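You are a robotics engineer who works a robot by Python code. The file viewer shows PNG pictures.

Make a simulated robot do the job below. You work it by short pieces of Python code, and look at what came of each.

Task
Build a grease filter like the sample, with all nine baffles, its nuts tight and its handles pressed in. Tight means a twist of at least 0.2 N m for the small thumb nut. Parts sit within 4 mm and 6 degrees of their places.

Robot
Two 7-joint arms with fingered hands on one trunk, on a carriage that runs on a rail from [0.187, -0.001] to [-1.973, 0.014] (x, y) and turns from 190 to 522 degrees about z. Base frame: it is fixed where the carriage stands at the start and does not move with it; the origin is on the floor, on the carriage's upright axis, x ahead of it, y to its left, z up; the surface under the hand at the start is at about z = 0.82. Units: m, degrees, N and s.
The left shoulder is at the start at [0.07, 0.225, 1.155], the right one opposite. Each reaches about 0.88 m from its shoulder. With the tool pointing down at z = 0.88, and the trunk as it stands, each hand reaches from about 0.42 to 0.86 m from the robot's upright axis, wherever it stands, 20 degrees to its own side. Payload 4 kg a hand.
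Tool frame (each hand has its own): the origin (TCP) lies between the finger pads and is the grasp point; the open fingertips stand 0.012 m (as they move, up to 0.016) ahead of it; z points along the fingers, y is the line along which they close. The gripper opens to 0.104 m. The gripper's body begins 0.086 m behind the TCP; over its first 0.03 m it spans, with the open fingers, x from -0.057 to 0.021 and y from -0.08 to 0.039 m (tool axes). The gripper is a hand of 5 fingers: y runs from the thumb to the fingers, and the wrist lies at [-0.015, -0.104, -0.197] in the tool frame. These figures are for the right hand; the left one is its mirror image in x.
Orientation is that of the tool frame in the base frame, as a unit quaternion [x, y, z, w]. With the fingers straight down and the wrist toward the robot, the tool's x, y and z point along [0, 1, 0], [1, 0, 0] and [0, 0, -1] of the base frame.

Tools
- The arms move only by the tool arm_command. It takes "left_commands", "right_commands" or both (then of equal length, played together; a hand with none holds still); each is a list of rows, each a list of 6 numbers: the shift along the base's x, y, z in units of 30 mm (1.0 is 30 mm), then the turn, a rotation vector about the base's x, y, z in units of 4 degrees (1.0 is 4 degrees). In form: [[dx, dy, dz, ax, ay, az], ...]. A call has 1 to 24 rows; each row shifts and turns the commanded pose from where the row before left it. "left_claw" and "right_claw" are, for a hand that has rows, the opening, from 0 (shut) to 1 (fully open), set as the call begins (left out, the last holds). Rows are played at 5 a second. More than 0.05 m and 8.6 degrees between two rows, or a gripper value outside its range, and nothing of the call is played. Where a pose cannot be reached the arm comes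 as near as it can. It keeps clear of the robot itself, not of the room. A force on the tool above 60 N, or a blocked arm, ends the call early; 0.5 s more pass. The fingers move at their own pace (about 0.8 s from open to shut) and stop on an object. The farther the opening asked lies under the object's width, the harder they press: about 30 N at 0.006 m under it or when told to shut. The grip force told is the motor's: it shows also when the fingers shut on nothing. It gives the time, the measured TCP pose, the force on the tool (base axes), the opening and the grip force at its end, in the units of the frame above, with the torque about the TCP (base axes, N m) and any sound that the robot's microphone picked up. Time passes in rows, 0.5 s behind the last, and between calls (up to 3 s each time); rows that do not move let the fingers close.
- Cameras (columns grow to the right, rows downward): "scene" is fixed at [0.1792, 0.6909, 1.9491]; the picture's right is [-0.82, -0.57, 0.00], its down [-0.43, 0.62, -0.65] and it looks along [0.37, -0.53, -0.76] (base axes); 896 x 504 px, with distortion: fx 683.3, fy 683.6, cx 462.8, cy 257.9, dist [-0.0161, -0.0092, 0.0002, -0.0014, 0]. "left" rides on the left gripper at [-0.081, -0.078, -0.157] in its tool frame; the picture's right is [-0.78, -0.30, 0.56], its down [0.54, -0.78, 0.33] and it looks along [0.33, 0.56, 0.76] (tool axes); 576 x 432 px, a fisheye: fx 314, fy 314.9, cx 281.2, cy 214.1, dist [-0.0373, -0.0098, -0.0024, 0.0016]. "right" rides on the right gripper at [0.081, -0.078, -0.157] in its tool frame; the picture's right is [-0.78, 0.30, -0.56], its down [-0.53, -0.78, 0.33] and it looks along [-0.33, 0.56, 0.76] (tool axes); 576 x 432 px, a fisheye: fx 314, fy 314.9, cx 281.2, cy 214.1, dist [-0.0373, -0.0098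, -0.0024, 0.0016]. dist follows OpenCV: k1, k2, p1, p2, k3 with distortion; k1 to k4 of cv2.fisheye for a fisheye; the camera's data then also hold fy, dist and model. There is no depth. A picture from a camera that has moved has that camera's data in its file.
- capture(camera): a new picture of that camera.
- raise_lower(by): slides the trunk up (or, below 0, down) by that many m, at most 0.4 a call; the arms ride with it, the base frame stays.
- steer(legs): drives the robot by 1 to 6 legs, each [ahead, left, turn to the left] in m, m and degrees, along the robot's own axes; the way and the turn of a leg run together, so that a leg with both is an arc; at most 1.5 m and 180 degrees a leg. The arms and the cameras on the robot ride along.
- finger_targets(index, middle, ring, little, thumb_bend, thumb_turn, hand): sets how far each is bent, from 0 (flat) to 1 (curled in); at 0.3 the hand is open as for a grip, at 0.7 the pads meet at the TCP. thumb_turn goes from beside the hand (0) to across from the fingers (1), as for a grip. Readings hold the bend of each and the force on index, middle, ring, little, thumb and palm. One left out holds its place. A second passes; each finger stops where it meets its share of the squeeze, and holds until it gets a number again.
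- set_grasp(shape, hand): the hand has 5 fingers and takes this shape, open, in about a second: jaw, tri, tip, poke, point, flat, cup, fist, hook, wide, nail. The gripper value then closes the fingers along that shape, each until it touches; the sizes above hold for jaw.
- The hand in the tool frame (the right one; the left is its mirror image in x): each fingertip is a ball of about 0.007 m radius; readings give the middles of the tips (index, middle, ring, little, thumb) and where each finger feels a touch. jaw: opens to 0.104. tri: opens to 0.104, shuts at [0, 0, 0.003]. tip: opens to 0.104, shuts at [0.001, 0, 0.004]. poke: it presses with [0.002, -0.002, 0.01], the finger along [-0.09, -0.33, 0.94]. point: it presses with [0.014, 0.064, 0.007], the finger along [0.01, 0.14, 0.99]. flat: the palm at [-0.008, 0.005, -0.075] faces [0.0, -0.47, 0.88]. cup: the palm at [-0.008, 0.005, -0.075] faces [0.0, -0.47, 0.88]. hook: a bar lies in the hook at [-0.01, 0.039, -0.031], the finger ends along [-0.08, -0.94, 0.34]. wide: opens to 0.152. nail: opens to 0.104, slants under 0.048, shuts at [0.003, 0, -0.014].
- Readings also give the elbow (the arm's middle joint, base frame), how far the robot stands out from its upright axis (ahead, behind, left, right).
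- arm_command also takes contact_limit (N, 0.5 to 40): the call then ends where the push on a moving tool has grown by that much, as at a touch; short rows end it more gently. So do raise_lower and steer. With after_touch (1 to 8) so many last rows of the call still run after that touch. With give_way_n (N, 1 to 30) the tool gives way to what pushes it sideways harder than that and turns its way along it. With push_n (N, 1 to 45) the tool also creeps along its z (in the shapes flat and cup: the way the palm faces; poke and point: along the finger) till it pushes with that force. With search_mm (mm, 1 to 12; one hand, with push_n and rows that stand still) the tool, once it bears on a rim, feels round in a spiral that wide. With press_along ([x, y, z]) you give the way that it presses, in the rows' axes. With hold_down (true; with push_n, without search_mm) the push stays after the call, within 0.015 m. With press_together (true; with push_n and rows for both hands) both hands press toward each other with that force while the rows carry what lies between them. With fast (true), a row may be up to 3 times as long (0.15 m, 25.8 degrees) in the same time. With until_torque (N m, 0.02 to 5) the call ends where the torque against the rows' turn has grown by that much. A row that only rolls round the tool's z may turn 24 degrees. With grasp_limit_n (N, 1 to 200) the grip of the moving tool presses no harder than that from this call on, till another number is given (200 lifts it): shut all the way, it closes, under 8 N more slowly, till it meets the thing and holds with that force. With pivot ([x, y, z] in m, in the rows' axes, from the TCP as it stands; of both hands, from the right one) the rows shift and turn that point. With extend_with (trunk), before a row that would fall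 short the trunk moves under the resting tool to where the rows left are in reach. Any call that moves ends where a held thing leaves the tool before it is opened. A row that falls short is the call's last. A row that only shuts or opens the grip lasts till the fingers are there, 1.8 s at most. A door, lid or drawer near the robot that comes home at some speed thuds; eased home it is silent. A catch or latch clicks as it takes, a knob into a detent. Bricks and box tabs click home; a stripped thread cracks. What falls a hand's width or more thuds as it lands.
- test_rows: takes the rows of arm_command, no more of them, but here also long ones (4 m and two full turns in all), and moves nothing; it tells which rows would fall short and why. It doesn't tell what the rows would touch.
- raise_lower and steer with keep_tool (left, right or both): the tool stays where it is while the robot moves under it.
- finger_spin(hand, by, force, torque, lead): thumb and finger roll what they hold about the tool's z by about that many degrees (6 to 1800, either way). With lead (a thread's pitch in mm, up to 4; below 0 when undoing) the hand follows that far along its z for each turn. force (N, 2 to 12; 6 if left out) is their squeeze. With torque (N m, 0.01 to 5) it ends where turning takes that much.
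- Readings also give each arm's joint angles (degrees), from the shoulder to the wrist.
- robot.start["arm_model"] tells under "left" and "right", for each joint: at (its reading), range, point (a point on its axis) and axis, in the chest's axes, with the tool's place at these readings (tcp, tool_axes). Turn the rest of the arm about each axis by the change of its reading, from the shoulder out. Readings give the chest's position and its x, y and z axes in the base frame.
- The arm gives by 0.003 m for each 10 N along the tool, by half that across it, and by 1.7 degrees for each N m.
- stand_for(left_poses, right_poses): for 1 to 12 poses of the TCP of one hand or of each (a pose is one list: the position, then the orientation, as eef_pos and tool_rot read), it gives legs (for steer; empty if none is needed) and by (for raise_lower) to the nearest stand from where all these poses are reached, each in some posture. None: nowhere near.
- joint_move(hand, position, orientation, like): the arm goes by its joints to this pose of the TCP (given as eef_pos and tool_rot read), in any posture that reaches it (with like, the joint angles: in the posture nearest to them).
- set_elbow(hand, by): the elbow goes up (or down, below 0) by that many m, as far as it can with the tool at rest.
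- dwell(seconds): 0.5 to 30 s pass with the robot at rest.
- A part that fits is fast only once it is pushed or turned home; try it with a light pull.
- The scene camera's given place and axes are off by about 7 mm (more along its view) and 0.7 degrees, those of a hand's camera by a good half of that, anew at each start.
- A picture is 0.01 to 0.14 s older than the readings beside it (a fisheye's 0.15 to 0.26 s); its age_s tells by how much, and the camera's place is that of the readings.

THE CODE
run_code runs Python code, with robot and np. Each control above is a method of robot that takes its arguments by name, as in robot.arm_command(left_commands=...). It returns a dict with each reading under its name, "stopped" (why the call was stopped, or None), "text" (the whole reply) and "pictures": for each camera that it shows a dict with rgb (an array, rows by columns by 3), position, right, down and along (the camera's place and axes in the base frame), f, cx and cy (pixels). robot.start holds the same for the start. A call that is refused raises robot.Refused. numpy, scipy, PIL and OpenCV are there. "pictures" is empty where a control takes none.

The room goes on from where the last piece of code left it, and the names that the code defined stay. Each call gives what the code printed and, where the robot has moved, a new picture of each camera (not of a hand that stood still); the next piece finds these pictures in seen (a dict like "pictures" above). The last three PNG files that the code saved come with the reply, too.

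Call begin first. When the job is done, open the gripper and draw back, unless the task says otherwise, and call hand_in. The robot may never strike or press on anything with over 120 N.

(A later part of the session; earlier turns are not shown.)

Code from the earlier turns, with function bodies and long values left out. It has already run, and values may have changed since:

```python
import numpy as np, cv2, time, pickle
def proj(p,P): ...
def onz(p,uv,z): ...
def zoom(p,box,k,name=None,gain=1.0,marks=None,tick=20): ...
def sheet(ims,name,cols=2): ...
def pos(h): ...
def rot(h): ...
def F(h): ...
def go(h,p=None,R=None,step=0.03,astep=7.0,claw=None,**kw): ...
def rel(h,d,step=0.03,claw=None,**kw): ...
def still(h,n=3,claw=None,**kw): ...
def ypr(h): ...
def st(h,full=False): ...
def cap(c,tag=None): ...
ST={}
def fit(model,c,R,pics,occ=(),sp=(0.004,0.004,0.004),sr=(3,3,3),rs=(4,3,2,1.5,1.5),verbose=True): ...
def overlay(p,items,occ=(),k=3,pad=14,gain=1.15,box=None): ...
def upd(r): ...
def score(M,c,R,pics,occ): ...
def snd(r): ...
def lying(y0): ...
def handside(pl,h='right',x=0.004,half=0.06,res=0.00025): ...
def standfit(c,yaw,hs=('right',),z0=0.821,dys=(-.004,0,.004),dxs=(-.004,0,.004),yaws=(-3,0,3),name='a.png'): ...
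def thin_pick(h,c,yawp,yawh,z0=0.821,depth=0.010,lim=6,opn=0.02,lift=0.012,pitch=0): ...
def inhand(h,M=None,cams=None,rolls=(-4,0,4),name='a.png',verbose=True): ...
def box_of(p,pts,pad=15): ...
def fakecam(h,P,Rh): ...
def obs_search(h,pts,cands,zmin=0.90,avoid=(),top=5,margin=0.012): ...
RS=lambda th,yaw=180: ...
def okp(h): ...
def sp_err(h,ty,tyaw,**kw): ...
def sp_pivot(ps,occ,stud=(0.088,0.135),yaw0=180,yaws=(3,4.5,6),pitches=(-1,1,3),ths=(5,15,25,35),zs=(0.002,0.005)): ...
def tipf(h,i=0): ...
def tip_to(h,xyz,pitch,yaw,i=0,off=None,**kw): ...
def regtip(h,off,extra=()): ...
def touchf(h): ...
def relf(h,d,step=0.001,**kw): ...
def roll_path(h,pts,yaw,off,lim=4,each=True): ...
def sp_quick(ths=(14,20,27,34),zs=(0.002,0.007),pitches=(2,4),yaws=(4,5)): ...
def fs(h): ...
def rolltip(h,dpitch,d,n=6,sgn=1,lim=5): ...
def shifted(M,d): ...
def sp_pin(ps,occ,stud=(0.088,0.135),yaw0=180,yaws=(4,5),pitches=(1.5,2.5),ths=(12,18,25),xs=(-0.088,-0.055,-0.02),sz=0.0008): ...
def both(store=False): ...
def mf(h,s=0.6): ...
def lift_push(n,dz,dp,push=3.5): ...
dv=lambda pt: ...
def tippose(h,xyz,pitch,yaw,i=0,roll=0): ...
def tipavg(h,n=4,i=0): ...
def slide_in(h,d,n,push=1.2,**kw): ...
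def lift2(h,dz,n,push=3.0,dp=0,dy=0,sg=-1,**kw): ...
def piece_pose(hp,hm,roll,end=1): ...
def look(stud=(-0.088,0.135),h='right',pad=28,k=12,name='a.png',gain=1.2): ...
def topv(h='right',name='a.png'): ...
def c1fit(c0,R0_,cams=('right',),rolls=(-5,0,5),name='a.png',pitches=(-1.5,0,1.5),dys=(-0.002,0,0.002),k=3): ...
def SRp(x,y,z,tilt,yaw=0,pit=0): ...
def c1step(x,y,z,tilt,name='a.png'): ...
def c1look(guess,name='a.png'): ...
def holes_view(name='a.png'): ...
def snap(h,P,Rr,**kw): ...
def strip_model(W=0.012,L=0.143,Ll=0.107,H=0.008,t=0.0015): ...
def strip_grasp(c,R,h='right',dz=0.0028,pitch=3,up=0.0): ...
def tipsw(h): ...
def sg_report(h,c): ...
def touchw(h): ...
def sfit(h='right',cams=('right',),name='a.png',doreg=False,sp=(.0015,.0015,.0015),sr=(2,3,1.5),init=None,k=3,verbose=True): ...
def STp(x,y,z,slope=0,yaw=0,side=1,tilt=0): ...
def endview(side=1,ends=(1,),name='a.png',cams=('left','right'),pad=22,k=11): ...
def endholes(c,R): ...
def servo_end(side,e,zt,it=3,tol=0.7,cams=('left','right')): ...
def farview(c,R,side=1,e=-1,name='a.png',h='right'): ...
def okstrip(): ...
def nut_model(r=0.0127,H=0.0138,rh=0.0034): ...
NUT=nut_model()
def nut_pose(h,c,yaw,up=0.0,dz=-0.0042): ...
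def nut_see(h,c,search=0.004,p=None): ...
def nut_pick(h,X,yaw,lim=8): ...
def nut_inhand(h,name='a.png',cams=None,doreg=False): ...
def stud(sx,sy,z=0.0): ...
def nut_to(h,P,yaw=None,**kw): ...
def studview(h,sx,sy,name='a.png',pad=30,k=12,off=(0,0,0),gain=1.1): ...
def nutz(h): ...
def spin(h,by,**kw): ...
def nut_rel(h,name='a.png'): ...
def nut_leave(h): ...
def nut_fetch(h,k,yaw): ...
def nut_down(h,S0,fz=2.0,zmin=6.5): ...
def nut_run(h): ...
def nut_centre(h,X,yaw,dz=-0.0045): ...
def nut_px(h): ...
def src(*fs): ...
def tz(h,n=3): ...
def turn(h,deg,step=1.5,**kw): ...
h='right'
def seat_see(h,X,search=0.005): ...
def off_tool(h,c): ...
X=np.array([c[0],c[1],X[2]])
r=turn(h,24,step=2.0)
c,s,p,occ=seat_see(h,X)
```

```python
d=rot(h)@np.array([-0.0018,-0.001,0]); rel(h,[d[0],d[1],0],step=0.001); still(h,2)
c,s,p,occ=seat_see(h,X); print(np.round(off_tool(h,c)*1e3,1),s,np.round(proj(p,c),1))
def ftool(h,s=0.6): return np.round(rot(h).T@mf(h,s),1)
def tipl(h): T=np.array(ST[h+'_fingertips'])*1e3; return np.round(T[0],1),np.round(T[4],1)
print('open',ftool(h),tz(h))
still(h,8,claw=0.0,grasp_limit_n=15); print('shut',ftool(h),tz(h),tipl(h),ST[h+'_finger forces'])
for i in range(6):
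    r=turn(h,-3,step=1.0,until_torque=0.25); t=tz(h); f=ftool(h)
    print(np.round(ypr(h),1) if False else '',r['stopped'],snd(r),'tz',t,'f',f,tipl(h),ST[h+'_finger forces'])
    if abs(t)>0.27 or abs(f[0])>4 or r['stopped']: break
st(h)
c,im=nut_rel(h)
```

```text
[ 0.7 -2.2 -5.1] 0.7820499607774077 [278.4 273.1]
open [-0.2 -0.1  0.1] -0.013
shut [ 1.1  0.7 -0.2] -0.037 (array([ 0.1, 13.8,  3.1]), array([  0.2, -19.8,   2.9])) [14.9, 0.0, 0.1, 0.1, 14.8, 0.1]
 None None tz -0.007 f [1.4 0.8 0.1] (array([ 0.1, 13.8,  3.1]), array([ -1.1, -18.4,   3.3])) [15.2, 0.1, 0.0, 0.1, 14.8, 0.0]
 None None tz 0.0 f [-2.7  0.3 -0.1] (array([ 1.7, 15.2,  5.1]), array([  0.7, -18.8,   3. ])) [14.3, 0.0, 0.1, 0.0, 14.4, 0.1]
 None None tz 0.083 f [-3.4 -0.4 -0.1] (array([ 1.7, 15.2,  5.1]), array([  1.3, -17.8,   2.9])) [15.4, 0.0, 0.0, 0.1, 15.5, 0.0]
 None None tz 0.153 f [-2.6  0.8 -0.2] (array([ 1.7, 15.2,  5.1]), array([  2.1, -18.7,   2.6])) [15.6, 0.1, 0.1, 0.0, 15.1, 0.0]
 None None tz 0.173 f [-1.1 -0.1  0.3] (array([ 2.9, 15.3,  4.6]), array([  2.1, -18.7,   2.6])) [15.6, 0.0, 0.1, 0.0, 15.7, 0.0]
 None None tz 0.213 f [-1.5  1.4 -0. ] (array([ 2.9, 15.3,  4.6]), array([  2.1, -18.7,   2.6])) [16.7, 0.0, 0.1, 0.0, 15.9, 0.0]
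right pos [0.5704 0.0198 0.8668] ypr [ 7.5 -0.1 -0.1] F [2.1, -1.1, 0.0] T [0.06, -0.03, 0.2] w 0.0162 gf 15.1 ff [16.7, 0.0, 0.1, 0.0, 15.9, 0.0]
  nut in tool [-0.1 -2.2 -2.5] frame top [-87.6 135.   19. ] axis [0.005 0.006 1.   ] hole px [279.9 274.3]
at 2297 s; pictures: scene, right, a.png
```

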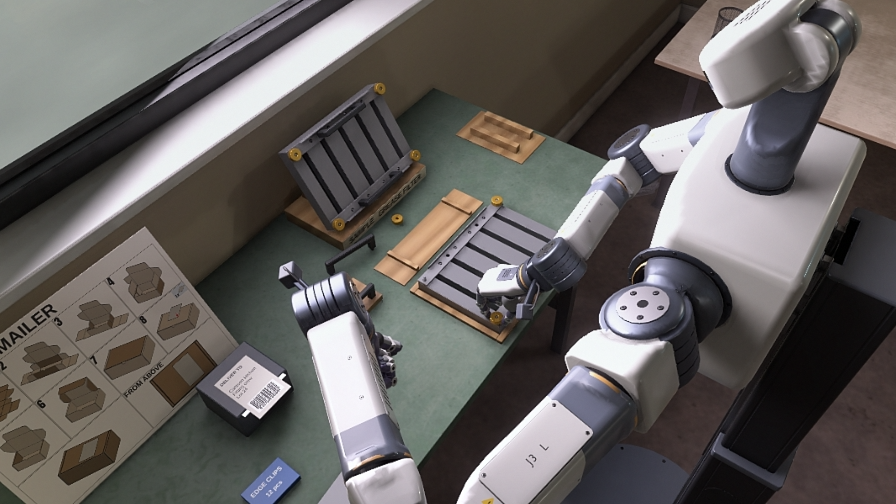

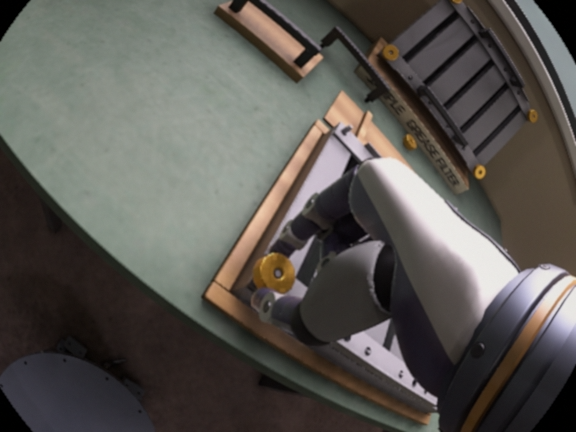

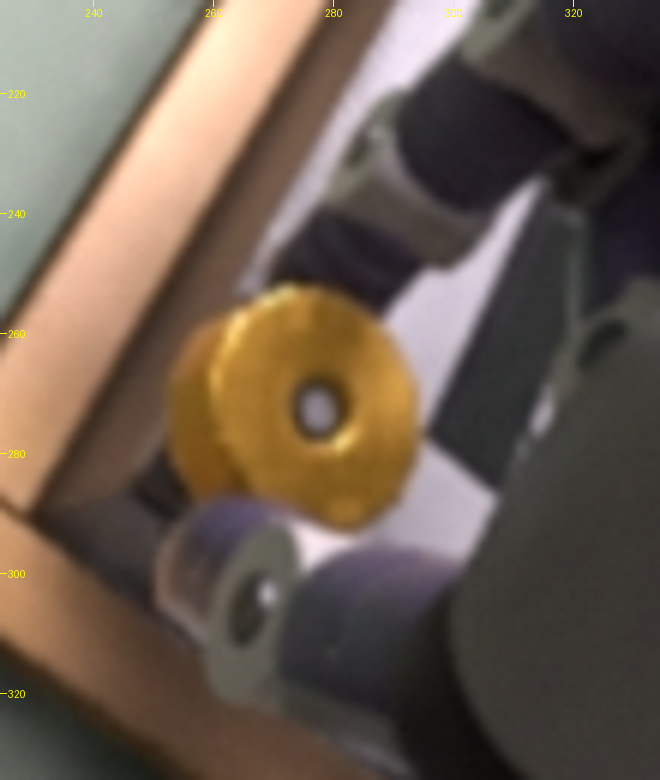

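```python
still(h,4,claw=0.0,grasp_limit_n=21); print('shut',ftool(h),tz(h),tipl(h),ST[h+'_finger forces'])
for i in range(6):
    r=turn(h,-3,step=1.0,until_torque=0.15); t=tz(h); f=ftool(h)
    print(r['stopped'],snd(r),'tz',t,'f',f,tipl(h),ST[h+'_finger forces'])
    if abs(t)>0.32 or abs(f[0])>5 or r['stopped']: break
st(h)
c,im=nut_rel(h)
```

```text
shut [-2.3  1.1  0.3] 0.147 (array([ 0.3, 15.1,  4. ]), array([  1.6, -19.6,   2.2])) [20.6, 0.1, 0.0, 0.1, 19.8, 0.0]
None None tz 0.16 f [ 0.1  0.1 -1.9] (array([ 0.3, 15.1,  4. ]), array([  0.6, -19.2,   2.8])) [21.1, 0.1, 0.0, 0.1, 20.8, 0.0]
None None tz 0.193 f [ 1.7  0.3 -1.8] (array([ 2.4, 13.8,  4.4]), array([  0.6, -19.1,   2.6])) [21.1, 0.0, 0.0, 0.1, 21.0, 0.1]
None None tz 0.22 f [ 2.3 -0.9 -0.5] (array([ 2.4, 13.8,  4.4]), array([  1. , -20.2,   3.5])) [21.3, 0.0, 0.0, 0.0, 21.7, 0.0]
None None tz 0.247 f [ 0.3 -0.1 -2.2] (array([ 2.4, 13.8,  4.4]), array([  1. , -20.2,   3.5])) [21.8, 0.1, 0.0, 0.0, 22.0, 0.1]
None None tz 0.253 f [-1.9 -1.1 -0.5] (array([ 1.6, 14. ,  3.9]), array([  3.5, -18.9,   3.4])) [19.3, 0.1, 0.1, 0.1, 20.9, 0.0]
None None tz 0.2 f [-2.2 -2.1  0.1] (array([ 1.6, 14. ,  3.9]), array([  1.3, -20.1,   2.7])) [20.0, 0.0, 0.0, 0.0, 22.5, 0.0]
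right pos [0.5703 0.0184 0.8673] ypr [-10.3   0.3   0. ] F [-2.2, -1.9, 0.0] T [0.0, 0.0, 0.2] w 0.0159 gf 21.2 ff [20.0, 0.0, 0.0, 0.0, 22.5, 0.0]
  nut in tool [ 0.2 -2.6 -2.2] frame top [-88.  134.7  19.2] axis [-0.004  0.009  1.   ] hole px [280.3 275.7]
at 2319 s; pictures: scene, right, a.png
```

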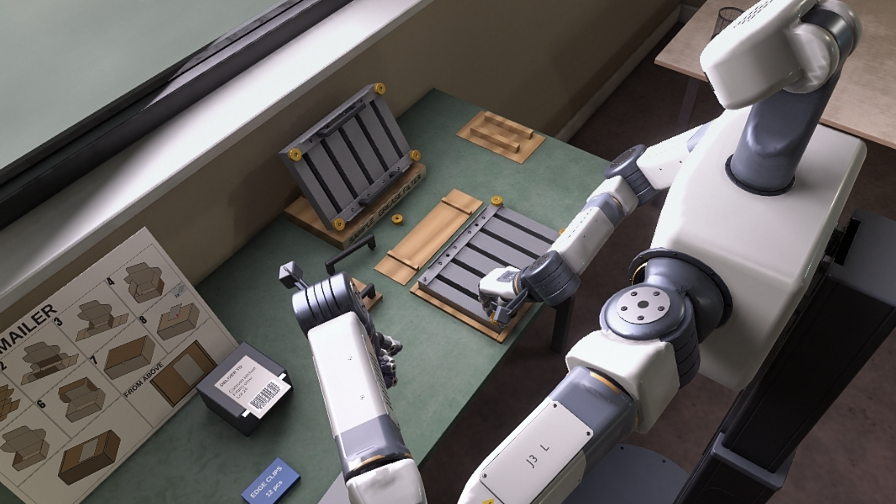

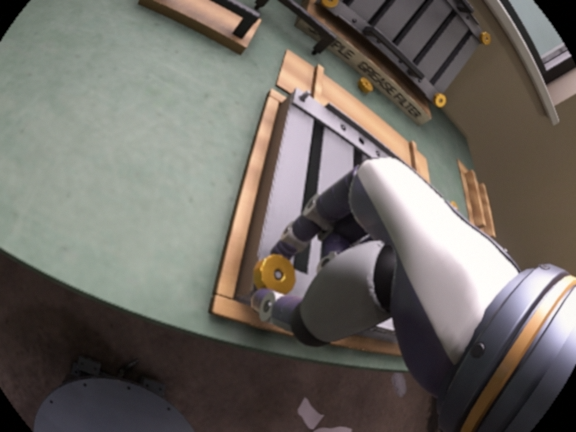

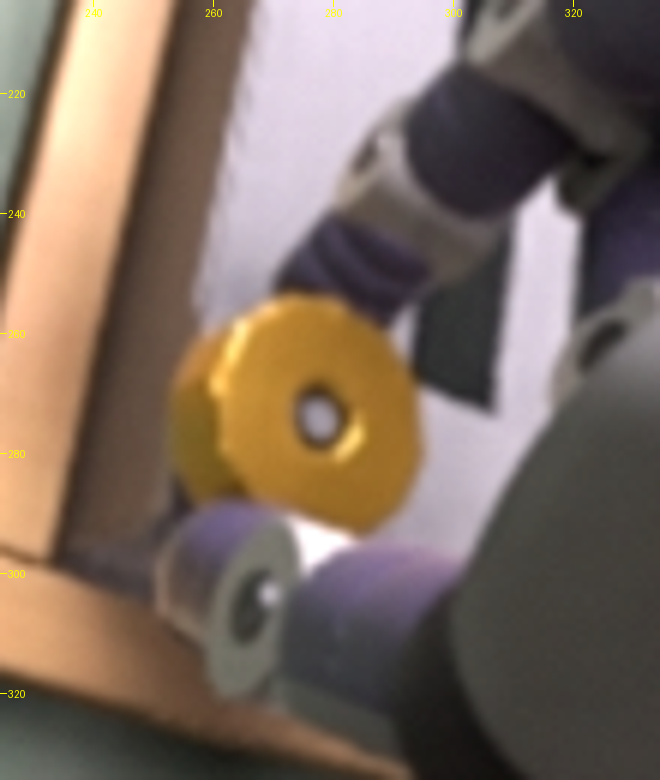

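```python
T=np.array(ST[h+'_fingertips']); mid=(T[0]+T[4])/2; print(mid*1e3)
still(h,5,claw=0.034/0.104,grasp_limit_n=8)
d=rot(h)@np.array([0.0005,-0.0025,0]); rel(h,[d[0],d[1],0],step=0.001)
turn(h,36,step=3); still(h,2); st(h)
c,s,p,occ=seat_see(h,X); print(np.round(off_tool(h,c)*1e3,1),s,np.round(proj(p,c),1))
P0=p
still(h,8,claw=0.0,grasp_limit_n=30); print('shut',ftool(h),tz(h,1),tipl(h),ST[h+'_finger forces'])
PS=[cap(h)]
for i in range(7):
    r=turn(h,-5,step=1.7,until_torque=0.3); t1=ST[h+'_wrist_torque'][2]; f=np.round(rot(h).T@F(h),1); PS.append(cap(h))
    print(r['stopped'],snd(r),'tz',t1,'f',f,tipl(h),ST[h+'_finger forces'])
    if abs(t1)>0.36 or abs(f[0])>6 or r['stopped']: break
print(tz(h)); st(h)
sheet([zoom(q,(250,243,310,303),8,gain=1.1) for q in PS],'a.png',4)
```

```text
[ 1.45 -3.05  3.3 ]
right pos [0.5683 0.0199 0.865 ] ypr [24.9  0.3 -0.1] F [1.4, 0.9, -0.2] T [-0.02, -0.03, -0.01] w 0.0351 gf 0.1 ff [0.0, 0.0, 0.0, 0.0, 0.0, 0.0]
[-0.5 -0.2 -6.6] 0.6911427897791709 [281.3 270.2]
shut [-0.3 -1.9 -4.6] -0.08 (array([ 1.3, 13. ,  4.4]), array([ -4.6, -12.3,   2.2])) [26.3, 0.1, 0.0, 0.0, 26.5, 0.0]
None None tz -0.06 f [ 0.8 -0.4 -1.4] (array([ 2.7, 11.9,  3.8]), array([ -8. , -11.7,   1.1])) [27.6, 0.0, 0.0, 0.1, 28.0, 0.1]
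None None tz -0.03 f [ 3.6  1.2 -0.4] (array([ 2.7, 11.9,  3.8]), array([-10.3, -10.8,   1.1])) [30.5, 0.0, 0.1, 0.0, 27.4, 0.0]
stopped in row 3 (right hand): the held thing left the tool; the commanded pose is now the measured one None tz -0.01 f [ 4.9 11.2  3.6] (array([ 2.6, -2. , -0.9]), array([-5.7,  9.4, -6.8])) [19.7, 0.0, 0.0, 0.0, 0.1, 0.1]
-0.047
right pos [0.5809 0.0241 0.8673] ypr [11.   1.  -0.1] F [10.9, 7.1, -3.3] T [-0.03, -0.01, -0.02] w 0.004 gf 30.1 ff [19.3, 0.1, 0.1, 0.1, 0.0, 0.1]
at 2334 s; pictures: scene, right, a.png
```

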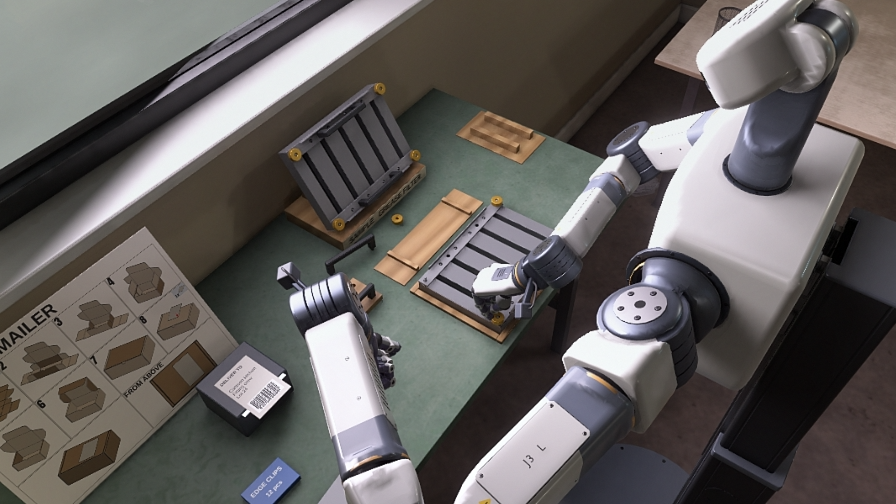

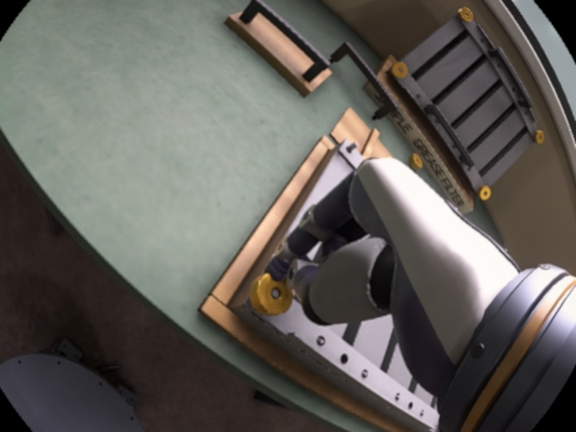

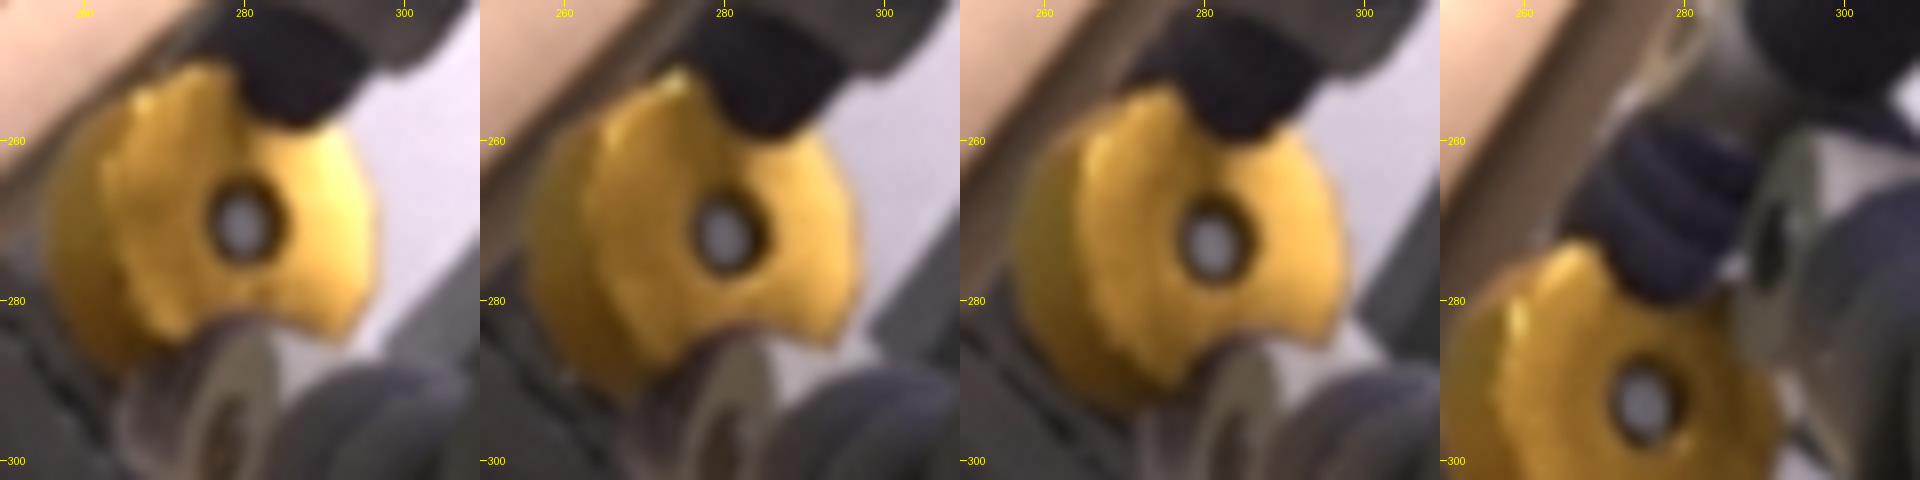

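```python
r=still(h,5,claw=0.012/0.104,grasp_limit_n=3); st(h,True)
r=rel(h,[0.003,0.001,0.004],step=0.002); st(h)
r=rel(h,[0,0,0.022],step=0.003,contact_limit=4); print(r['stopped']); st(h)
r=still(h,5,claw=0.036/0.104,grasp_limit_n=8); st(h,True)
```

```text
right pos [0.5805 0.0231 0.8681] ypr [11.   1.1 -0.3] F [3.5, 2.6, 0.1] T [0.0, 0.01, 0.03] w 0.0074 gf 0.1 ff [0.1, 0.1, 0.0, 0.0, 0.0, 0.0]
   j [43.4, 21.6, -91.0, 113.0, 5.3, -84.8, 82.3] elbow [0.472, -0.3322, 1.0761] chest [0.1807, 0.0004, 1.3101] 
   tips [[0.003, 0.0014, 0.0011], [-0.009, -0.0039, -0.0469], [-0.025, -0.0065, -0.0549], [-0.0362, -0.0083, -0.061], [-0.0053, 0.0051, -0.0038]] [0.72, 0.93, 0.95, 0.96, 0.76, 1.0]
right pos [0.5839 0.0183 0.8728] ypr [10.9  1.  -0.5] F [9.6, -4.5, 5.1] T [-0.07, 0.04, 0.08] w 0.0092 gf 0.1 ff [0.0, 0.0, 0.0, 0.0, 10.8, 0.0]
  STOP: stopped in row 2 (right hand): the force on the tool changed by as much as was asked; the commanded pose now lies on the row's line, as far along as the tool got
stopped in row 2 (right hand): the force on the tool changed by as much as was asked; the commanded pose now lies on the row's line, as far along as the tool got
right pos [0.595  0.0134 0.877 ] ypr [10.4  1.8 -1.1] F [15.8, -5.6, 6.8] T [-0.08, -0.08, 0.07] w 0.0115 gf 0.1 ff [0.0, 0.1, 0.1, 0.1, 16.5, 0.1]
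right pos [0.601  0.0116 0.8802] ypr [10.2  2.2 -1.3] F [12.5, -3.1, 3.7] T [-0.04, -0.04, 0.08] w 0.0448 gf 0.0 ff [0.0, 0.0, 0.1, 0.1, 12.0, 0.1]
   j [44.8, 22.5, -89.4, 113.2, 6.1, -85.5, 80.9] elbow [0.4804, -0.338, 1.0819] chest [0.1821, -0.0021, 1.3094] 
   tips [[0.0001, 0.0248, 0.0036], [-0.009, -0.0039, -0.0469], [-0.025, -0.0065, -0.0549], [-0.0362, -0.0083, -0.061], [0.0, -0.0249, 0.0008]] [0.55, 0.93, 0.95, 0.96, 0.47, 1.0]
at 2347 s; pictures: scene, right
```

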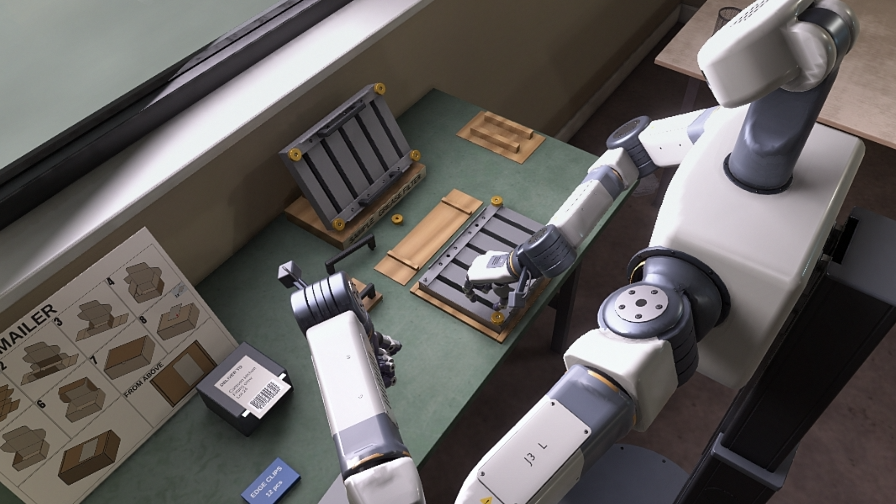

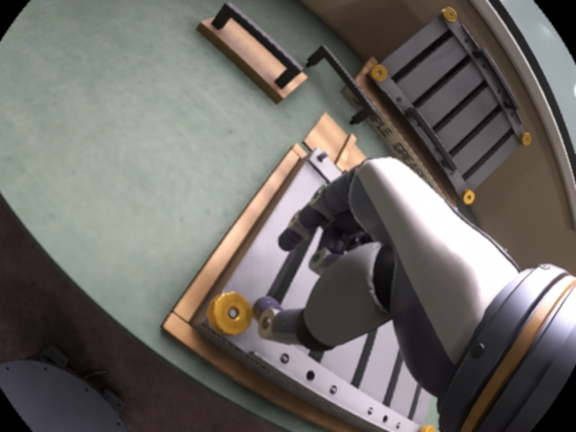

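```python
r=rel(h,[0.012,-0.003,0.005],step=0.004); st(h)
r=rel(h,[0.002,0,0.02],step=0.005); st(h,True)
r=go(h,*nut_pose(h,X,20,up=0.04),step=0.01,astep=5); still(h,2); st(h,True)
p=cap(h); zoom(p,box_of(p,[stud(-1,1,0.018)],pad=70),6,name='a.png',gain=1.1,marks=[stud(-1,1,0.018)]);
```

```text
right pos [0.5919 0.0144 0.8791] ypr [11.   0.7 -0.8] F [-9.2, -2.8, 0.6] T [-0.03, 0.14, 0.03] w 0.035 gf 0.0 ff [0.0, 0.0, 0.0, 0.0, 11.4, 0.0]
right pos [0.6007 0.014  0.8998] ypr [10.7  1.2 -0.8] F [0.5, 0.9, 0.2] T [0.01, -0.04, 0.02] w 0.0328 gf 0.1 ff [0.1, 0.0, 0.0, 0.1, 0.0, 0.0]
   j [46.0, 22.7, -87.3, 115.3, 9.4, -87.0, 79.1] elbow [0.4846, -0.3365, 1.0882] chest [0.1805, -0.0014, 1.3102] 
   tips [[0.0001, 0.0248, 0.0036], [-0.009, -0.0039, -0.0469], [-0.025, -0.0065, -0.0549], [-0.0362, -0.0083, -0.061], [-0.0004, -0.0258, 0.003]] [0.55, 0.93, 0.95, 0.96, 0.57, 1.0]
right pos [0.5682 0.0211 0.909 ] ypr [20.   0.1  0.1] F [-0.8, -0.3, -1.1] T [-0.01, 0.0, -0.02] w 0.0329 gf 0.1 ff [0.0, 0.0, 0.0, 0.0, 0.1, 0.0]
   j [47.2, 24.5, -89.7, 120.7, 11.7, -84.3, 74.9] elbow [0.4836, -0.351, 1.0938] chest [0.1793, -0.0027, 1.3087] 
   tips [[0.0001, 0.0248, 0.0036], [-0.009, -0.0039, -0.0469], [-0.025, -0.0065, -0.0549], [-0.0362, -0.0083, -0.061], [-0.0004, -0.0258, 0.003]] [0.55, 0.93, 0.95, 0.96, 0.57, 1.0]
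at 2354 s; pictures: scene, right, a.png
```

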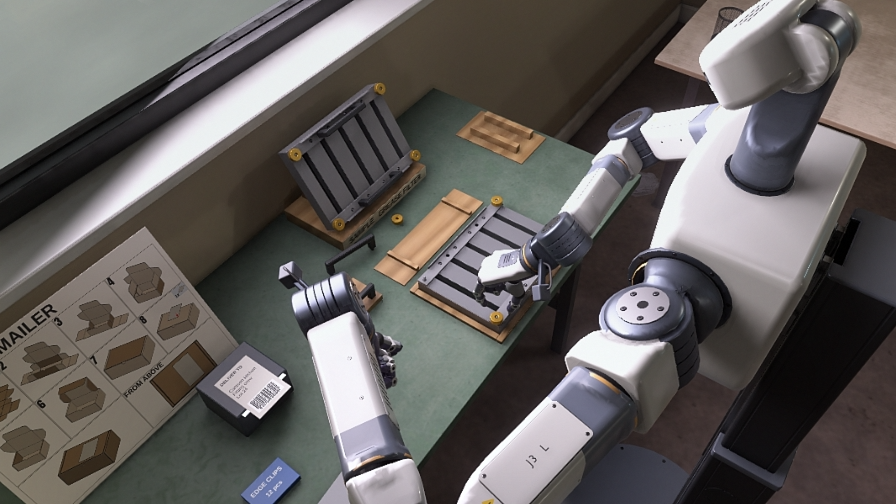

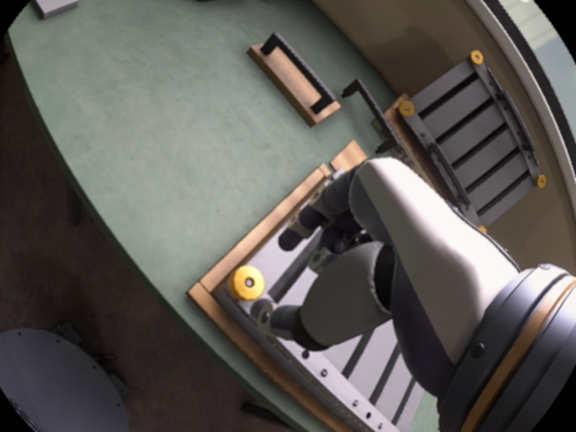

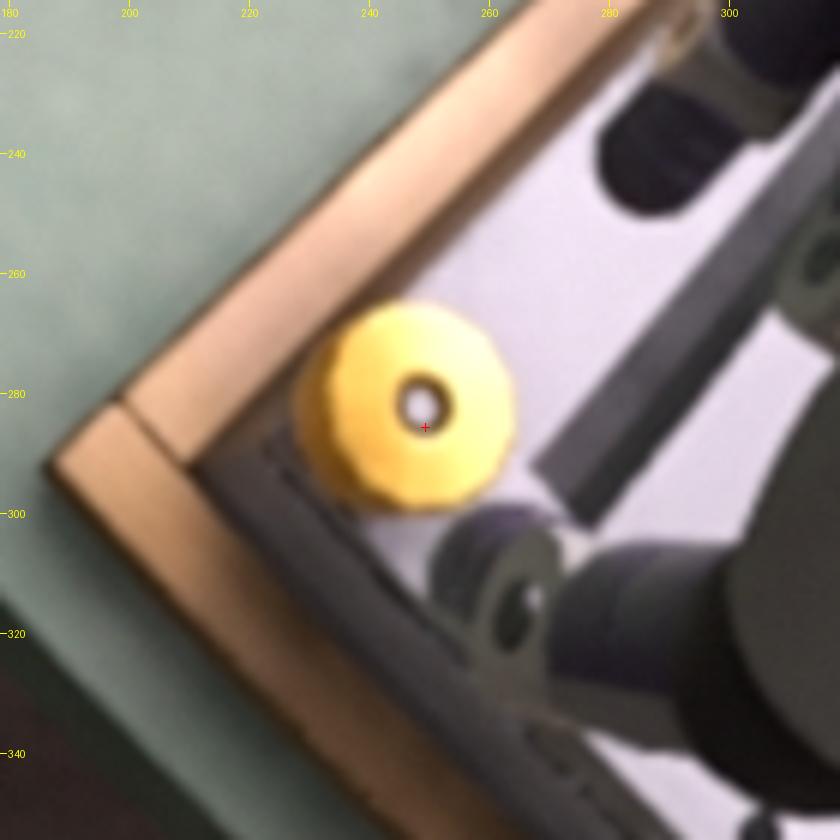

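```python
from scipy.ndimage import map_coordinates
from scipy.optimize import least_squares
def nut_angle(p,c,show=False,tips=None,arc=85):
    im=p['rgb'].astype(float); Y=(im[...,0]+im[...,1])/2-im[...,2]; Y=Y/(im.sum(2)/3+30)
    v=np.array(p['position'])-c; a0=np.arctan2(-v[1],-v[0])   # far side
    th=a0+np.radians(np.arange(-arc,arc+.1,2.0)); rr=np.arange(0.0090,0.0165,0.0001)
    E=[]
    for t in th:
        P=c+np.outer(rr,[np.cos(t),np.sin(t),0]); uv=np.array([proj(p,q) for q in P])
        if tips is not None and min(np.linalg.norm(uv[40]-np.array(proj(p,q))) for q in tips)<16: continue
        y=map_coordinates(Y,[uv[:,1],uv[:,0]],order=3)
        L=map_coordinates(im.mean(2),[uv[:,1],uv[:,0]],order=3)
        hi=y[:8].mean(); lo=y[-8:].mean()
        if hi-lo<0.25: continue
        yy=map_coordinates((im[...,0]+im[...,1])/2-im[...,2],[uv[:,1],uv[:,0]],order=3)
        hi=yy[:8].mean(); lo=yy[-8:].mean()
        e=rr[0]+0.0001*np.clip((yy-lo)/(hi-lo),-0.1,1.1).sum(); E.append((t,e))
    E=np.array(E)
    if len(E)<25: return None
    t,e=E[:,0],E[:,1]*1e3
    A=np.c_[np.ones_like(t),np.cos(t),np.sin(t),np.cos(2*t),np.sin(2*t),np.cos(12*t),np.sin(12*t)]
    x,*_=np.linalg.lstsq(A,e,rcond=None); res=e-A@x
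    ph=np.degrees(np.arctan2(x[6],x[5]))/12
    return round(ph%30,1),round(np.hypot(x[5],x[6]),3),round(res.std(),3),len(t)
def topc(p,X,search=0.006):
    # centre of the top face from the dark ring round the stud tip
    p['mask']=False
    c,R=fit(NUT,X,np.eye(3),[p],occ=[],sp=(.004,.004,.0003),sr=(0.5,0.5,0.01),rs=(8,6,4,3,2,1.5,1.5),verbose=False); return c
for i in range(4):
    p=cap(h); c=topc(p,X); print(np.round((c-X)*1e3,1),nut_angle(p,c))
for y in (5,35):
    go(h,*nut_pose(h,X,y,up=0.025),step=0.01,astep=5); still(h,2)
    for i in range(2):
        p=cap(h); c=topc(p,X); print(y,np.round((c-X)*1e3,1),nut_angle(p,c,tips=tipsw(h)[[0,4]]))
```

```text
[ 0.5  1.  -0. ] (np.float64(26.7), np.float64(0.104), np.float64(0.068), 57)
[ 0.5  1.1 -0. ] (np.float64(27.2), np.float64(0.101), np.float64(0.061), 53)
[ 0.5  1.  -0. ] (np.float64(28.3), np.float64(0.047), np.float64(0.041), 44)
[ 0.5  0.9 -0. ] (np.float64(29.4), np.float64(0.068), np.float64(0.039), 38)
5 [-1.2 -1.2 -0. ] (np.float64(1.5), np.float64(0.125), np.float64(0.034), 79)
5 [-1.3 -1.1 -0. ] (np.float64(1.7), np.float64(0.111), np.float64(0.042), 79)
35 [-0.1  0.5 -0. ] (np.float64(29.5), np.float64(0.101), np.float64(0.115), 83)
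35 [-0.6  0.3 -0. ] (np.float64(1.4), np.float64(0.112), np.float64(0.084), 81)
at 2374 s; pictures: scene, right
```

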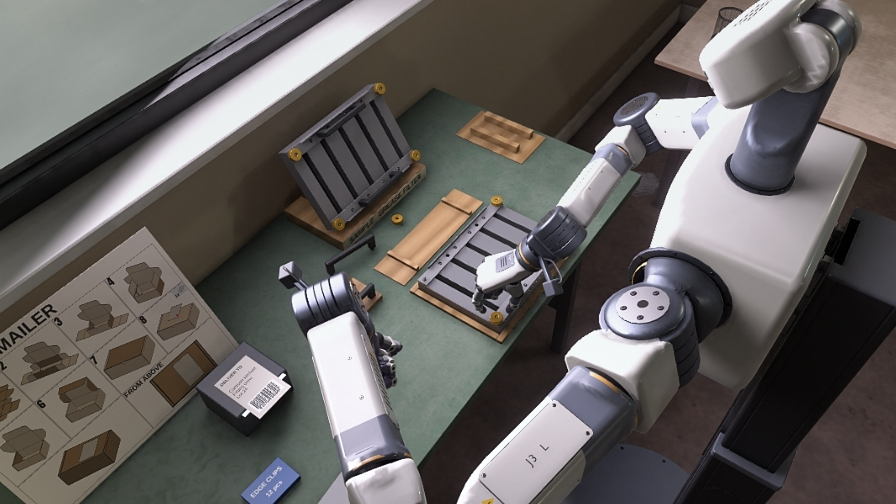

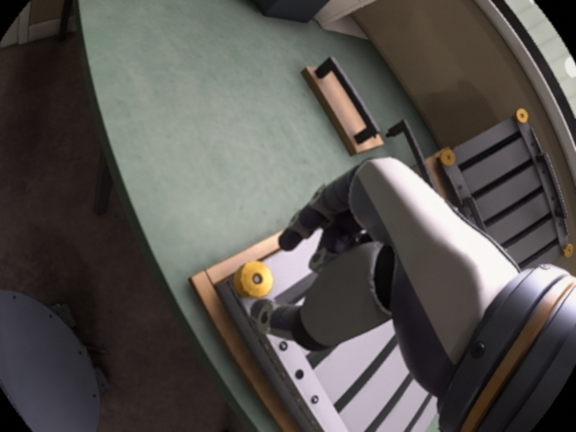

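```python
c0=topc(P0,X); print('before skid',nut_angle(P0,c0))
def look_angle(h,X,n=3):
    A=[];C=[]
    for i in range(n):
        if i: upd(robot.dwell(seconds=0.5))
        p=cap(h); c=topc(p,X); a=nut_angle(p,c,tips=tipsw(h)[[0,4]]); C.append(c)
        if a: A.append(a[1]*np.exp(1j*np.radians(a[0]*12)))
    z=np.mean(A); return round(np.degrees(np.angle(z))/12%30,1),round(abs(z),3),np.mean(C,0)
def seat_centre(h,X,yaw,dz=-0.006):
    r=go(h,*nut_pose(h,X,yaw,up=0.013),step=0.006,astep=5,contact_limit=2); still(h,2)
    c,s,p,occ=seat_see(h,X); X=np.array([c[0],c[1],X[2]])
    r=go(h,*nut_pose(h,X,yaw,dz=dz),step=0.0015,contact_limit=1.5); still(h,2)
    for i in range(3):
        c,s,p,occ=seat_see(h,X); o=off_tool(h,c); print('  off',np.round(o*1e3,1),round(s,2),np.round(proj(p,c),1),ftool(h,0.5))
        o=o-np.array([0.0003,0,0])
        if abs(o[0])<0.0006 and abs(o[1])<0.0012: break
        d=rot(h)@np.array([o[0],o[1],0])*0.8; rel(h,[d[0],d[1],0],step=0.001); still(h,2)
    return np.array([c[0],c[1],X[2]])
def stroke(h,fN=20,n=6,dstep=5,tmax=0.33):
    t0=tz(h)
    still(h,8,claw=0.0,grasp_limit_n=fN); a,b=tipl(h); print('  zero',t0,'shut',ftool(h),a,b,ST[h+'_finger forces'])
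    out=[]
    if a[1]-b[1]>30 and abs(a[0]-b[0])<3.5:
        for i in range(n):
            r=turn(h,-dstep,step=1.7,until_torque=0.3); t1=ST[h+'_wrist_torque'][2]; t2=tz(h,1); f=np.round(rot(h).T@np.array(ST[h+'_mean force']),1); a,b=tipl(h)
            print('  ',r['stopped'] and r['stopped'][:60],snd(r),'tz',t1,t2,'f',f,a,b); out.append((t1+t2)/2-t0)
            if out[-1]>tmax or abs(f[0])>5 or r['stopped'] or a[1]-b[1]<29: break
    still(h,5,claw=0.035/0.104,grasp_limit_n=8); print('  open',ST[h+'_finger forces'])
    return out
X=seat_centre(h,X,17)
o=stroke(h); print(np.round(o,2))
rel(h,[0,0,0.028],step=0.004,contact_limit=2); still(h,2); print(look_angle(h,X))
```

```text
before skid (np.float64(1.8), np.float64(0.155), np.float64(0.09), 86)
  off [-0.2 -0.5 -6.6] 0.73 [283.7 271.2] [ 0.3 -0.2  0.2]
  zero 0.013 shut [15.1  7.4 -0. ] [1.6 3.7 2.3] [ 8.2  1.3 -1.1] [18.7, 0.0, 0.0, 0.1, 10.3, 0.0]
  open [0.0, 0.1, 0.0, 0.0, 0.0, 0.0]
[]
(np.float64(3.6), np.float64(0.129), array([0.56952764, 0.02063035, 0.86823759]))
at 2397 s; pictures: scene, right
```

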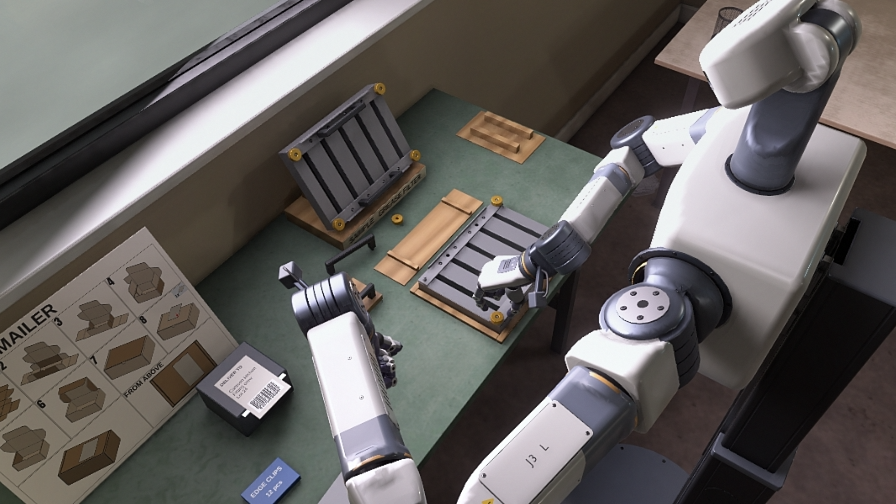

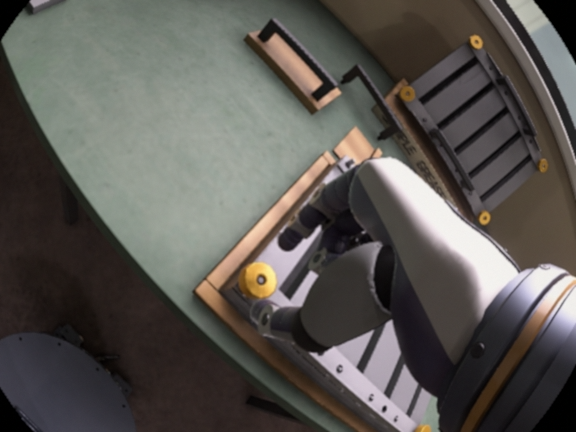

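```python
def stud_px(p,guess,R=7):
    # bright stud tip inside the dark ring: centre of the non-yellow disc
    im=p['rgb'].astype(float); Y=((im[...,0]+im[...,1])/2-im[...,2])
    u,v=guess
    for it in range(6):
        uu,vv=np.meshgrid(np.arange(u-R,u+R+.01,.25),np.arange(v-R,v+R+.01,.25))
        y=map_coordinates(Y,[vv,uu],order=1); m=np.hypot(uu-u,vv-v)<R
        w=np.clip(0.45*np.percentile(y[m],75)-y,0,None)*m
        if w.sum()==0: return None
        u,v=(w*uu).sum()/w.sum(),(w*vv).sum()/w.sum()
    return np.array([u,v])
def xz_from_px(h,p,uv,y):
    o=rot(h).T@(np.array(p['position'])-pos(h)); 
    q=onz(p,uv,pos(h)[2]); d=rot(h).T@(q-np.array(p['position']))
    return o+d*(y-o[1])/d[1]
def pinch_probe(h,X,fN=5):
    still(h,10,claw=0.0,grasp_limit_n=fN); f=ftool(h); a,b=tipl(h); p=cap(h)
    uv=stud_px(p,proj(p,X)); y=(a[1]+b[1])/2e3; q=xz_from_px(h,p,uv,y)
    print('  probe px',np.round(uv,1),'nut',np.round(q*1e3,1),'tips',a,b,'f',f,'touch',[np.round(np.array(t)*1e3,1).tolist() for t in ST.get(h+'_touch',[]) if t])
    return q,p,uv
print(ST.keys())
r=go(h,*nut_pose(h,X,17,up=0.013),step=0.006,astep=5,contact_limit=2)
P,Rr=nut_pose(h,X,17,dz=-0.005); P=P+Rr@np.array([-0.002,-0.0005,0])
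r=go(h,P,Rr,step=0.0015,contact_limit=1.5); still(h,2); st(h)
p=cap(h); uv=stud_px(p,proj(p,X)); print(uv)
q,p,uv=pinch_probe(h,X)
zoom(p,(240,225,320,325),9,name='a.png',gain=1.1);
```

```text
dict_keys(['stopped', 'text', 'time', 'left_eef_pos', 'left_tool_rot', 'left_wrist_force', 'left_wrist_torque', 'left_gripper_width', 'left_finger_force', 'left_shape', 'left_bend', 'left_finger forces', 'left_fingertips', 'left_joint angles', 'left_elbow', 'right_eef_pos', 'right_tool_rot', 'right_wrist_force', 'right_wrist_torque', 'right_gripper_width', 'right_finger_force', 'right_shape', 'right_bend', 'right_finger forces', 'right_fingertips', 'right_joint angles', 'right_elbow', 'trunk travel left (down, up)', 'robot x, y, heading', 'stands out', 'chest position', 'chest axes', 'arm_model', 'taken', "left joints allow a turn about the tool's z of", "right joints allow a turn about the tool's z of", 'stopped in row 6 (left hand)', 'stopped in row 4 (left hand)', 'stopped in row 11 (left hand)', 'stopped in row 7 (left hand)', 'stopped in row 19 (left hand)', 'stopped in row 20 (left hand)', 'stopped in row 17 (left hand)', 'stopped in row 13 (left hand)', 'stopped in row 5 (right hand)', 'stopped in row 11 (right hand)', 'stopped in row 23 (right hand)', 'left hand out of reach, approached as far as the arm can', 'stopped in row 2 (right hand)', 'stopped in row 10 (left hand)', 'stopped in row 7 (right hand)', 'right_still pressing with', 'stopped in row 10 (right hand)', 'fingers rolled', 'strokes', 'right hand out of reach, approached as far as the arm can', 'stopped in row 9 (right hand)', 'stopped in row 15 (right hand)', 'stopped in row 3 (right hand)', 'left_mean force', 'right_mean force'])
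right pos [0.5668 0.018  0.8651] ypr [16.7 -0.1 -0.1] F [0.2, 0.6, -0.2] T [0.02, -0.01, 0.02] w 0.0376 gf 0.1 ff [0.0, 0.0, 0.0, 0.1, 0.0, 0.0]
[281.38093665 269.25068065]
  probe px [280.9 269.9] nut [ 1.2  0.5 -6. ] tips [ 0.3 18.6  3.8] [  0.4 -17.6   3.4] f [-0.1  0.8  0.3] touch [[0.5, 14.3, 4.0], [-0.7, -12.0, 3.1]]
at 2407 s; pictures: scene, right, a.png
```

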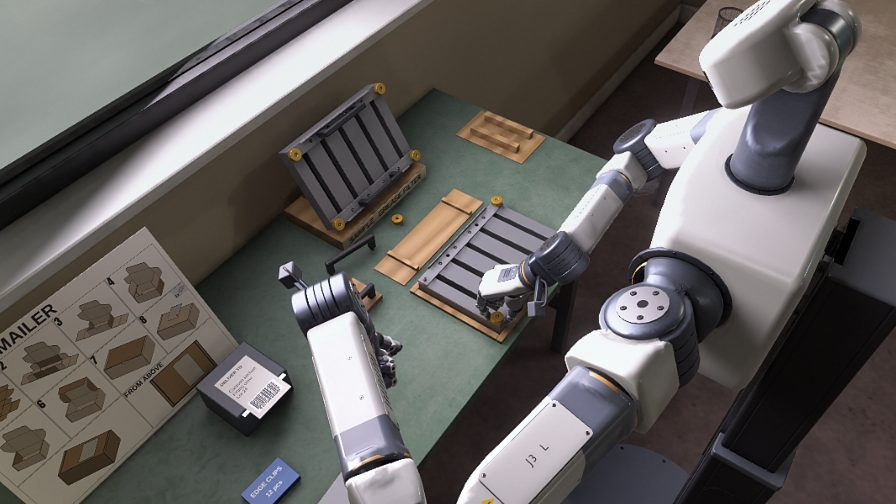

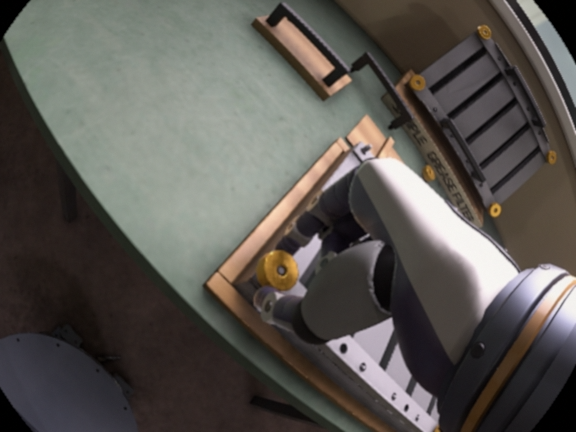

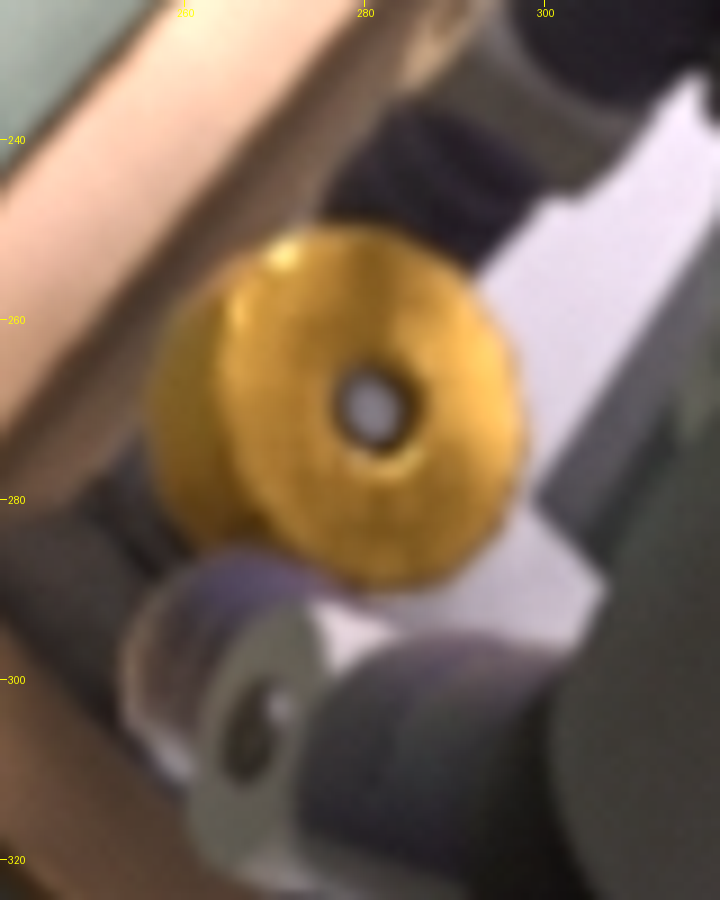

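```python
for uv_,y in (((277.4,272.8),-1.7),((277.7,274.3),-3.05),((279.7,270.8),0.35)): print(np.round(xz_from_px(h,p,uv_,y/1e3)*1e3,1))
def ramp(h,levels=(9,13,17)):
    for fN in levels:
        still(h,3,claw=0.0,grasp_limit_n=fN); f=np.round(rot(h).T@np.array(ST[h+'_mean force']),1); a,b=tipl(h)
        print('  ramp',fN,f,a,b,ST[h+'_finger forces'][0],ST[h+'_finger forces'][4],ST[h+'_wrist_torque'][2])
        if abs(f[0])>3 or a[1]-b[1]<30 or abs(a[0]-b[0])>4: return False
    return True
def twist(h,n=6,dstep=5,tmax=0.33,t0=0):
    out=[]
    for i in range(n):
        r=turn(h,-dstep,step=1.7,until_torque=0.3); t1=ST[h+'_wrist_torque'][2]; t2=tz(h,1); f=np.round(rot(h).T@np.array(ST[h+'_mean force']),1); a,b=tipl(h)
        print('  ',r['stopped'] and r['stopped'][:60],snd(r),'tz',t1,t2,'f',f,a,b); out.append((t1+t2)/2-t0)
        if out[-1]>tmax or abs(f[0])>5 or r['stopped'] or a[1]-b[1]<29: break
    return out
if ramp(h): o=twist(h)
still(h,5,claw=0.035/0.104,grasp_limit_n=8); print('  open',ST[h+'_finger forces']); st(h)
print(look_angle(h,X))
```

```text
[ 2.1 -1.7 -4.7]
[ 2.2 -3.  -5.9]
[ 1.   0.4 -4.5]
  ramp 9 [ 0.2  0.7 -0.1] [ 0.3 18.6  3.8] [  0.4 -17.6   3.4] 9.1 8.4 -0.04
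  ramp 13 [-0.1  0.4  0.3] [ 0.3 18.6  3.8] [ -0.4 -17.    2.8] 12.2 12.2 -0.07
  ramp 17 [-0.1 -0.1  0.4] [ 0.  16.6  3.8] [ -0.4 -17.    2.8] 15.1 15.1 -0.08
   None None tz 0.03 0.0 f [1.7 1.8 0.1] [ 0.  16.6  3.8] [ -0.5 -16.7   3.3]
   None None tz 0.05 0.07 f [ 1.5  0.1 -0.1] [ 0.  16.6  3.8] [ -2.  -16.8   2.6]
   None None tz 0.14 0.1 f [1.2 2.2 0.1] [ 0.  16.6  3.8] [ -1.9 -16.5   1.1]
   None None tz 0.16 0.18 f [0.1 0.8 0.1] [ 0.7 16.9  4. ] [ -1.7 -16.8   1.9]
   None None tz 0.21 0.23 f [ 0.6  2.3 -0.1] [ 0.7 16.9  4. ] [ -1.3 -17.1   2.6]
   None None tz 0.24 0.25 f [ 1.1  2.1 -0.4] [ 0.7 16.9  4. ] [  1.3 -16.8   3.6]
  open [0.0, 0.0, 0.0, 0.0, 0.1, 0.0]
right pos [0.5665 0.0182 0.8664] ypr [-13.1  -0.    0.2] F [0.2, 0.1, 0.2] T [0.03, -0.02, 0.01] w 0.0349 gf 0.0 ff [0.0, 0.0, 0.0, 0.0, 0.1, 0.0]
(np.float64(3.3), np.float64(0.139), array([0.56884996, 0.01940509, 0.86828138]))
at 2428 s; pictures: scene, right
```

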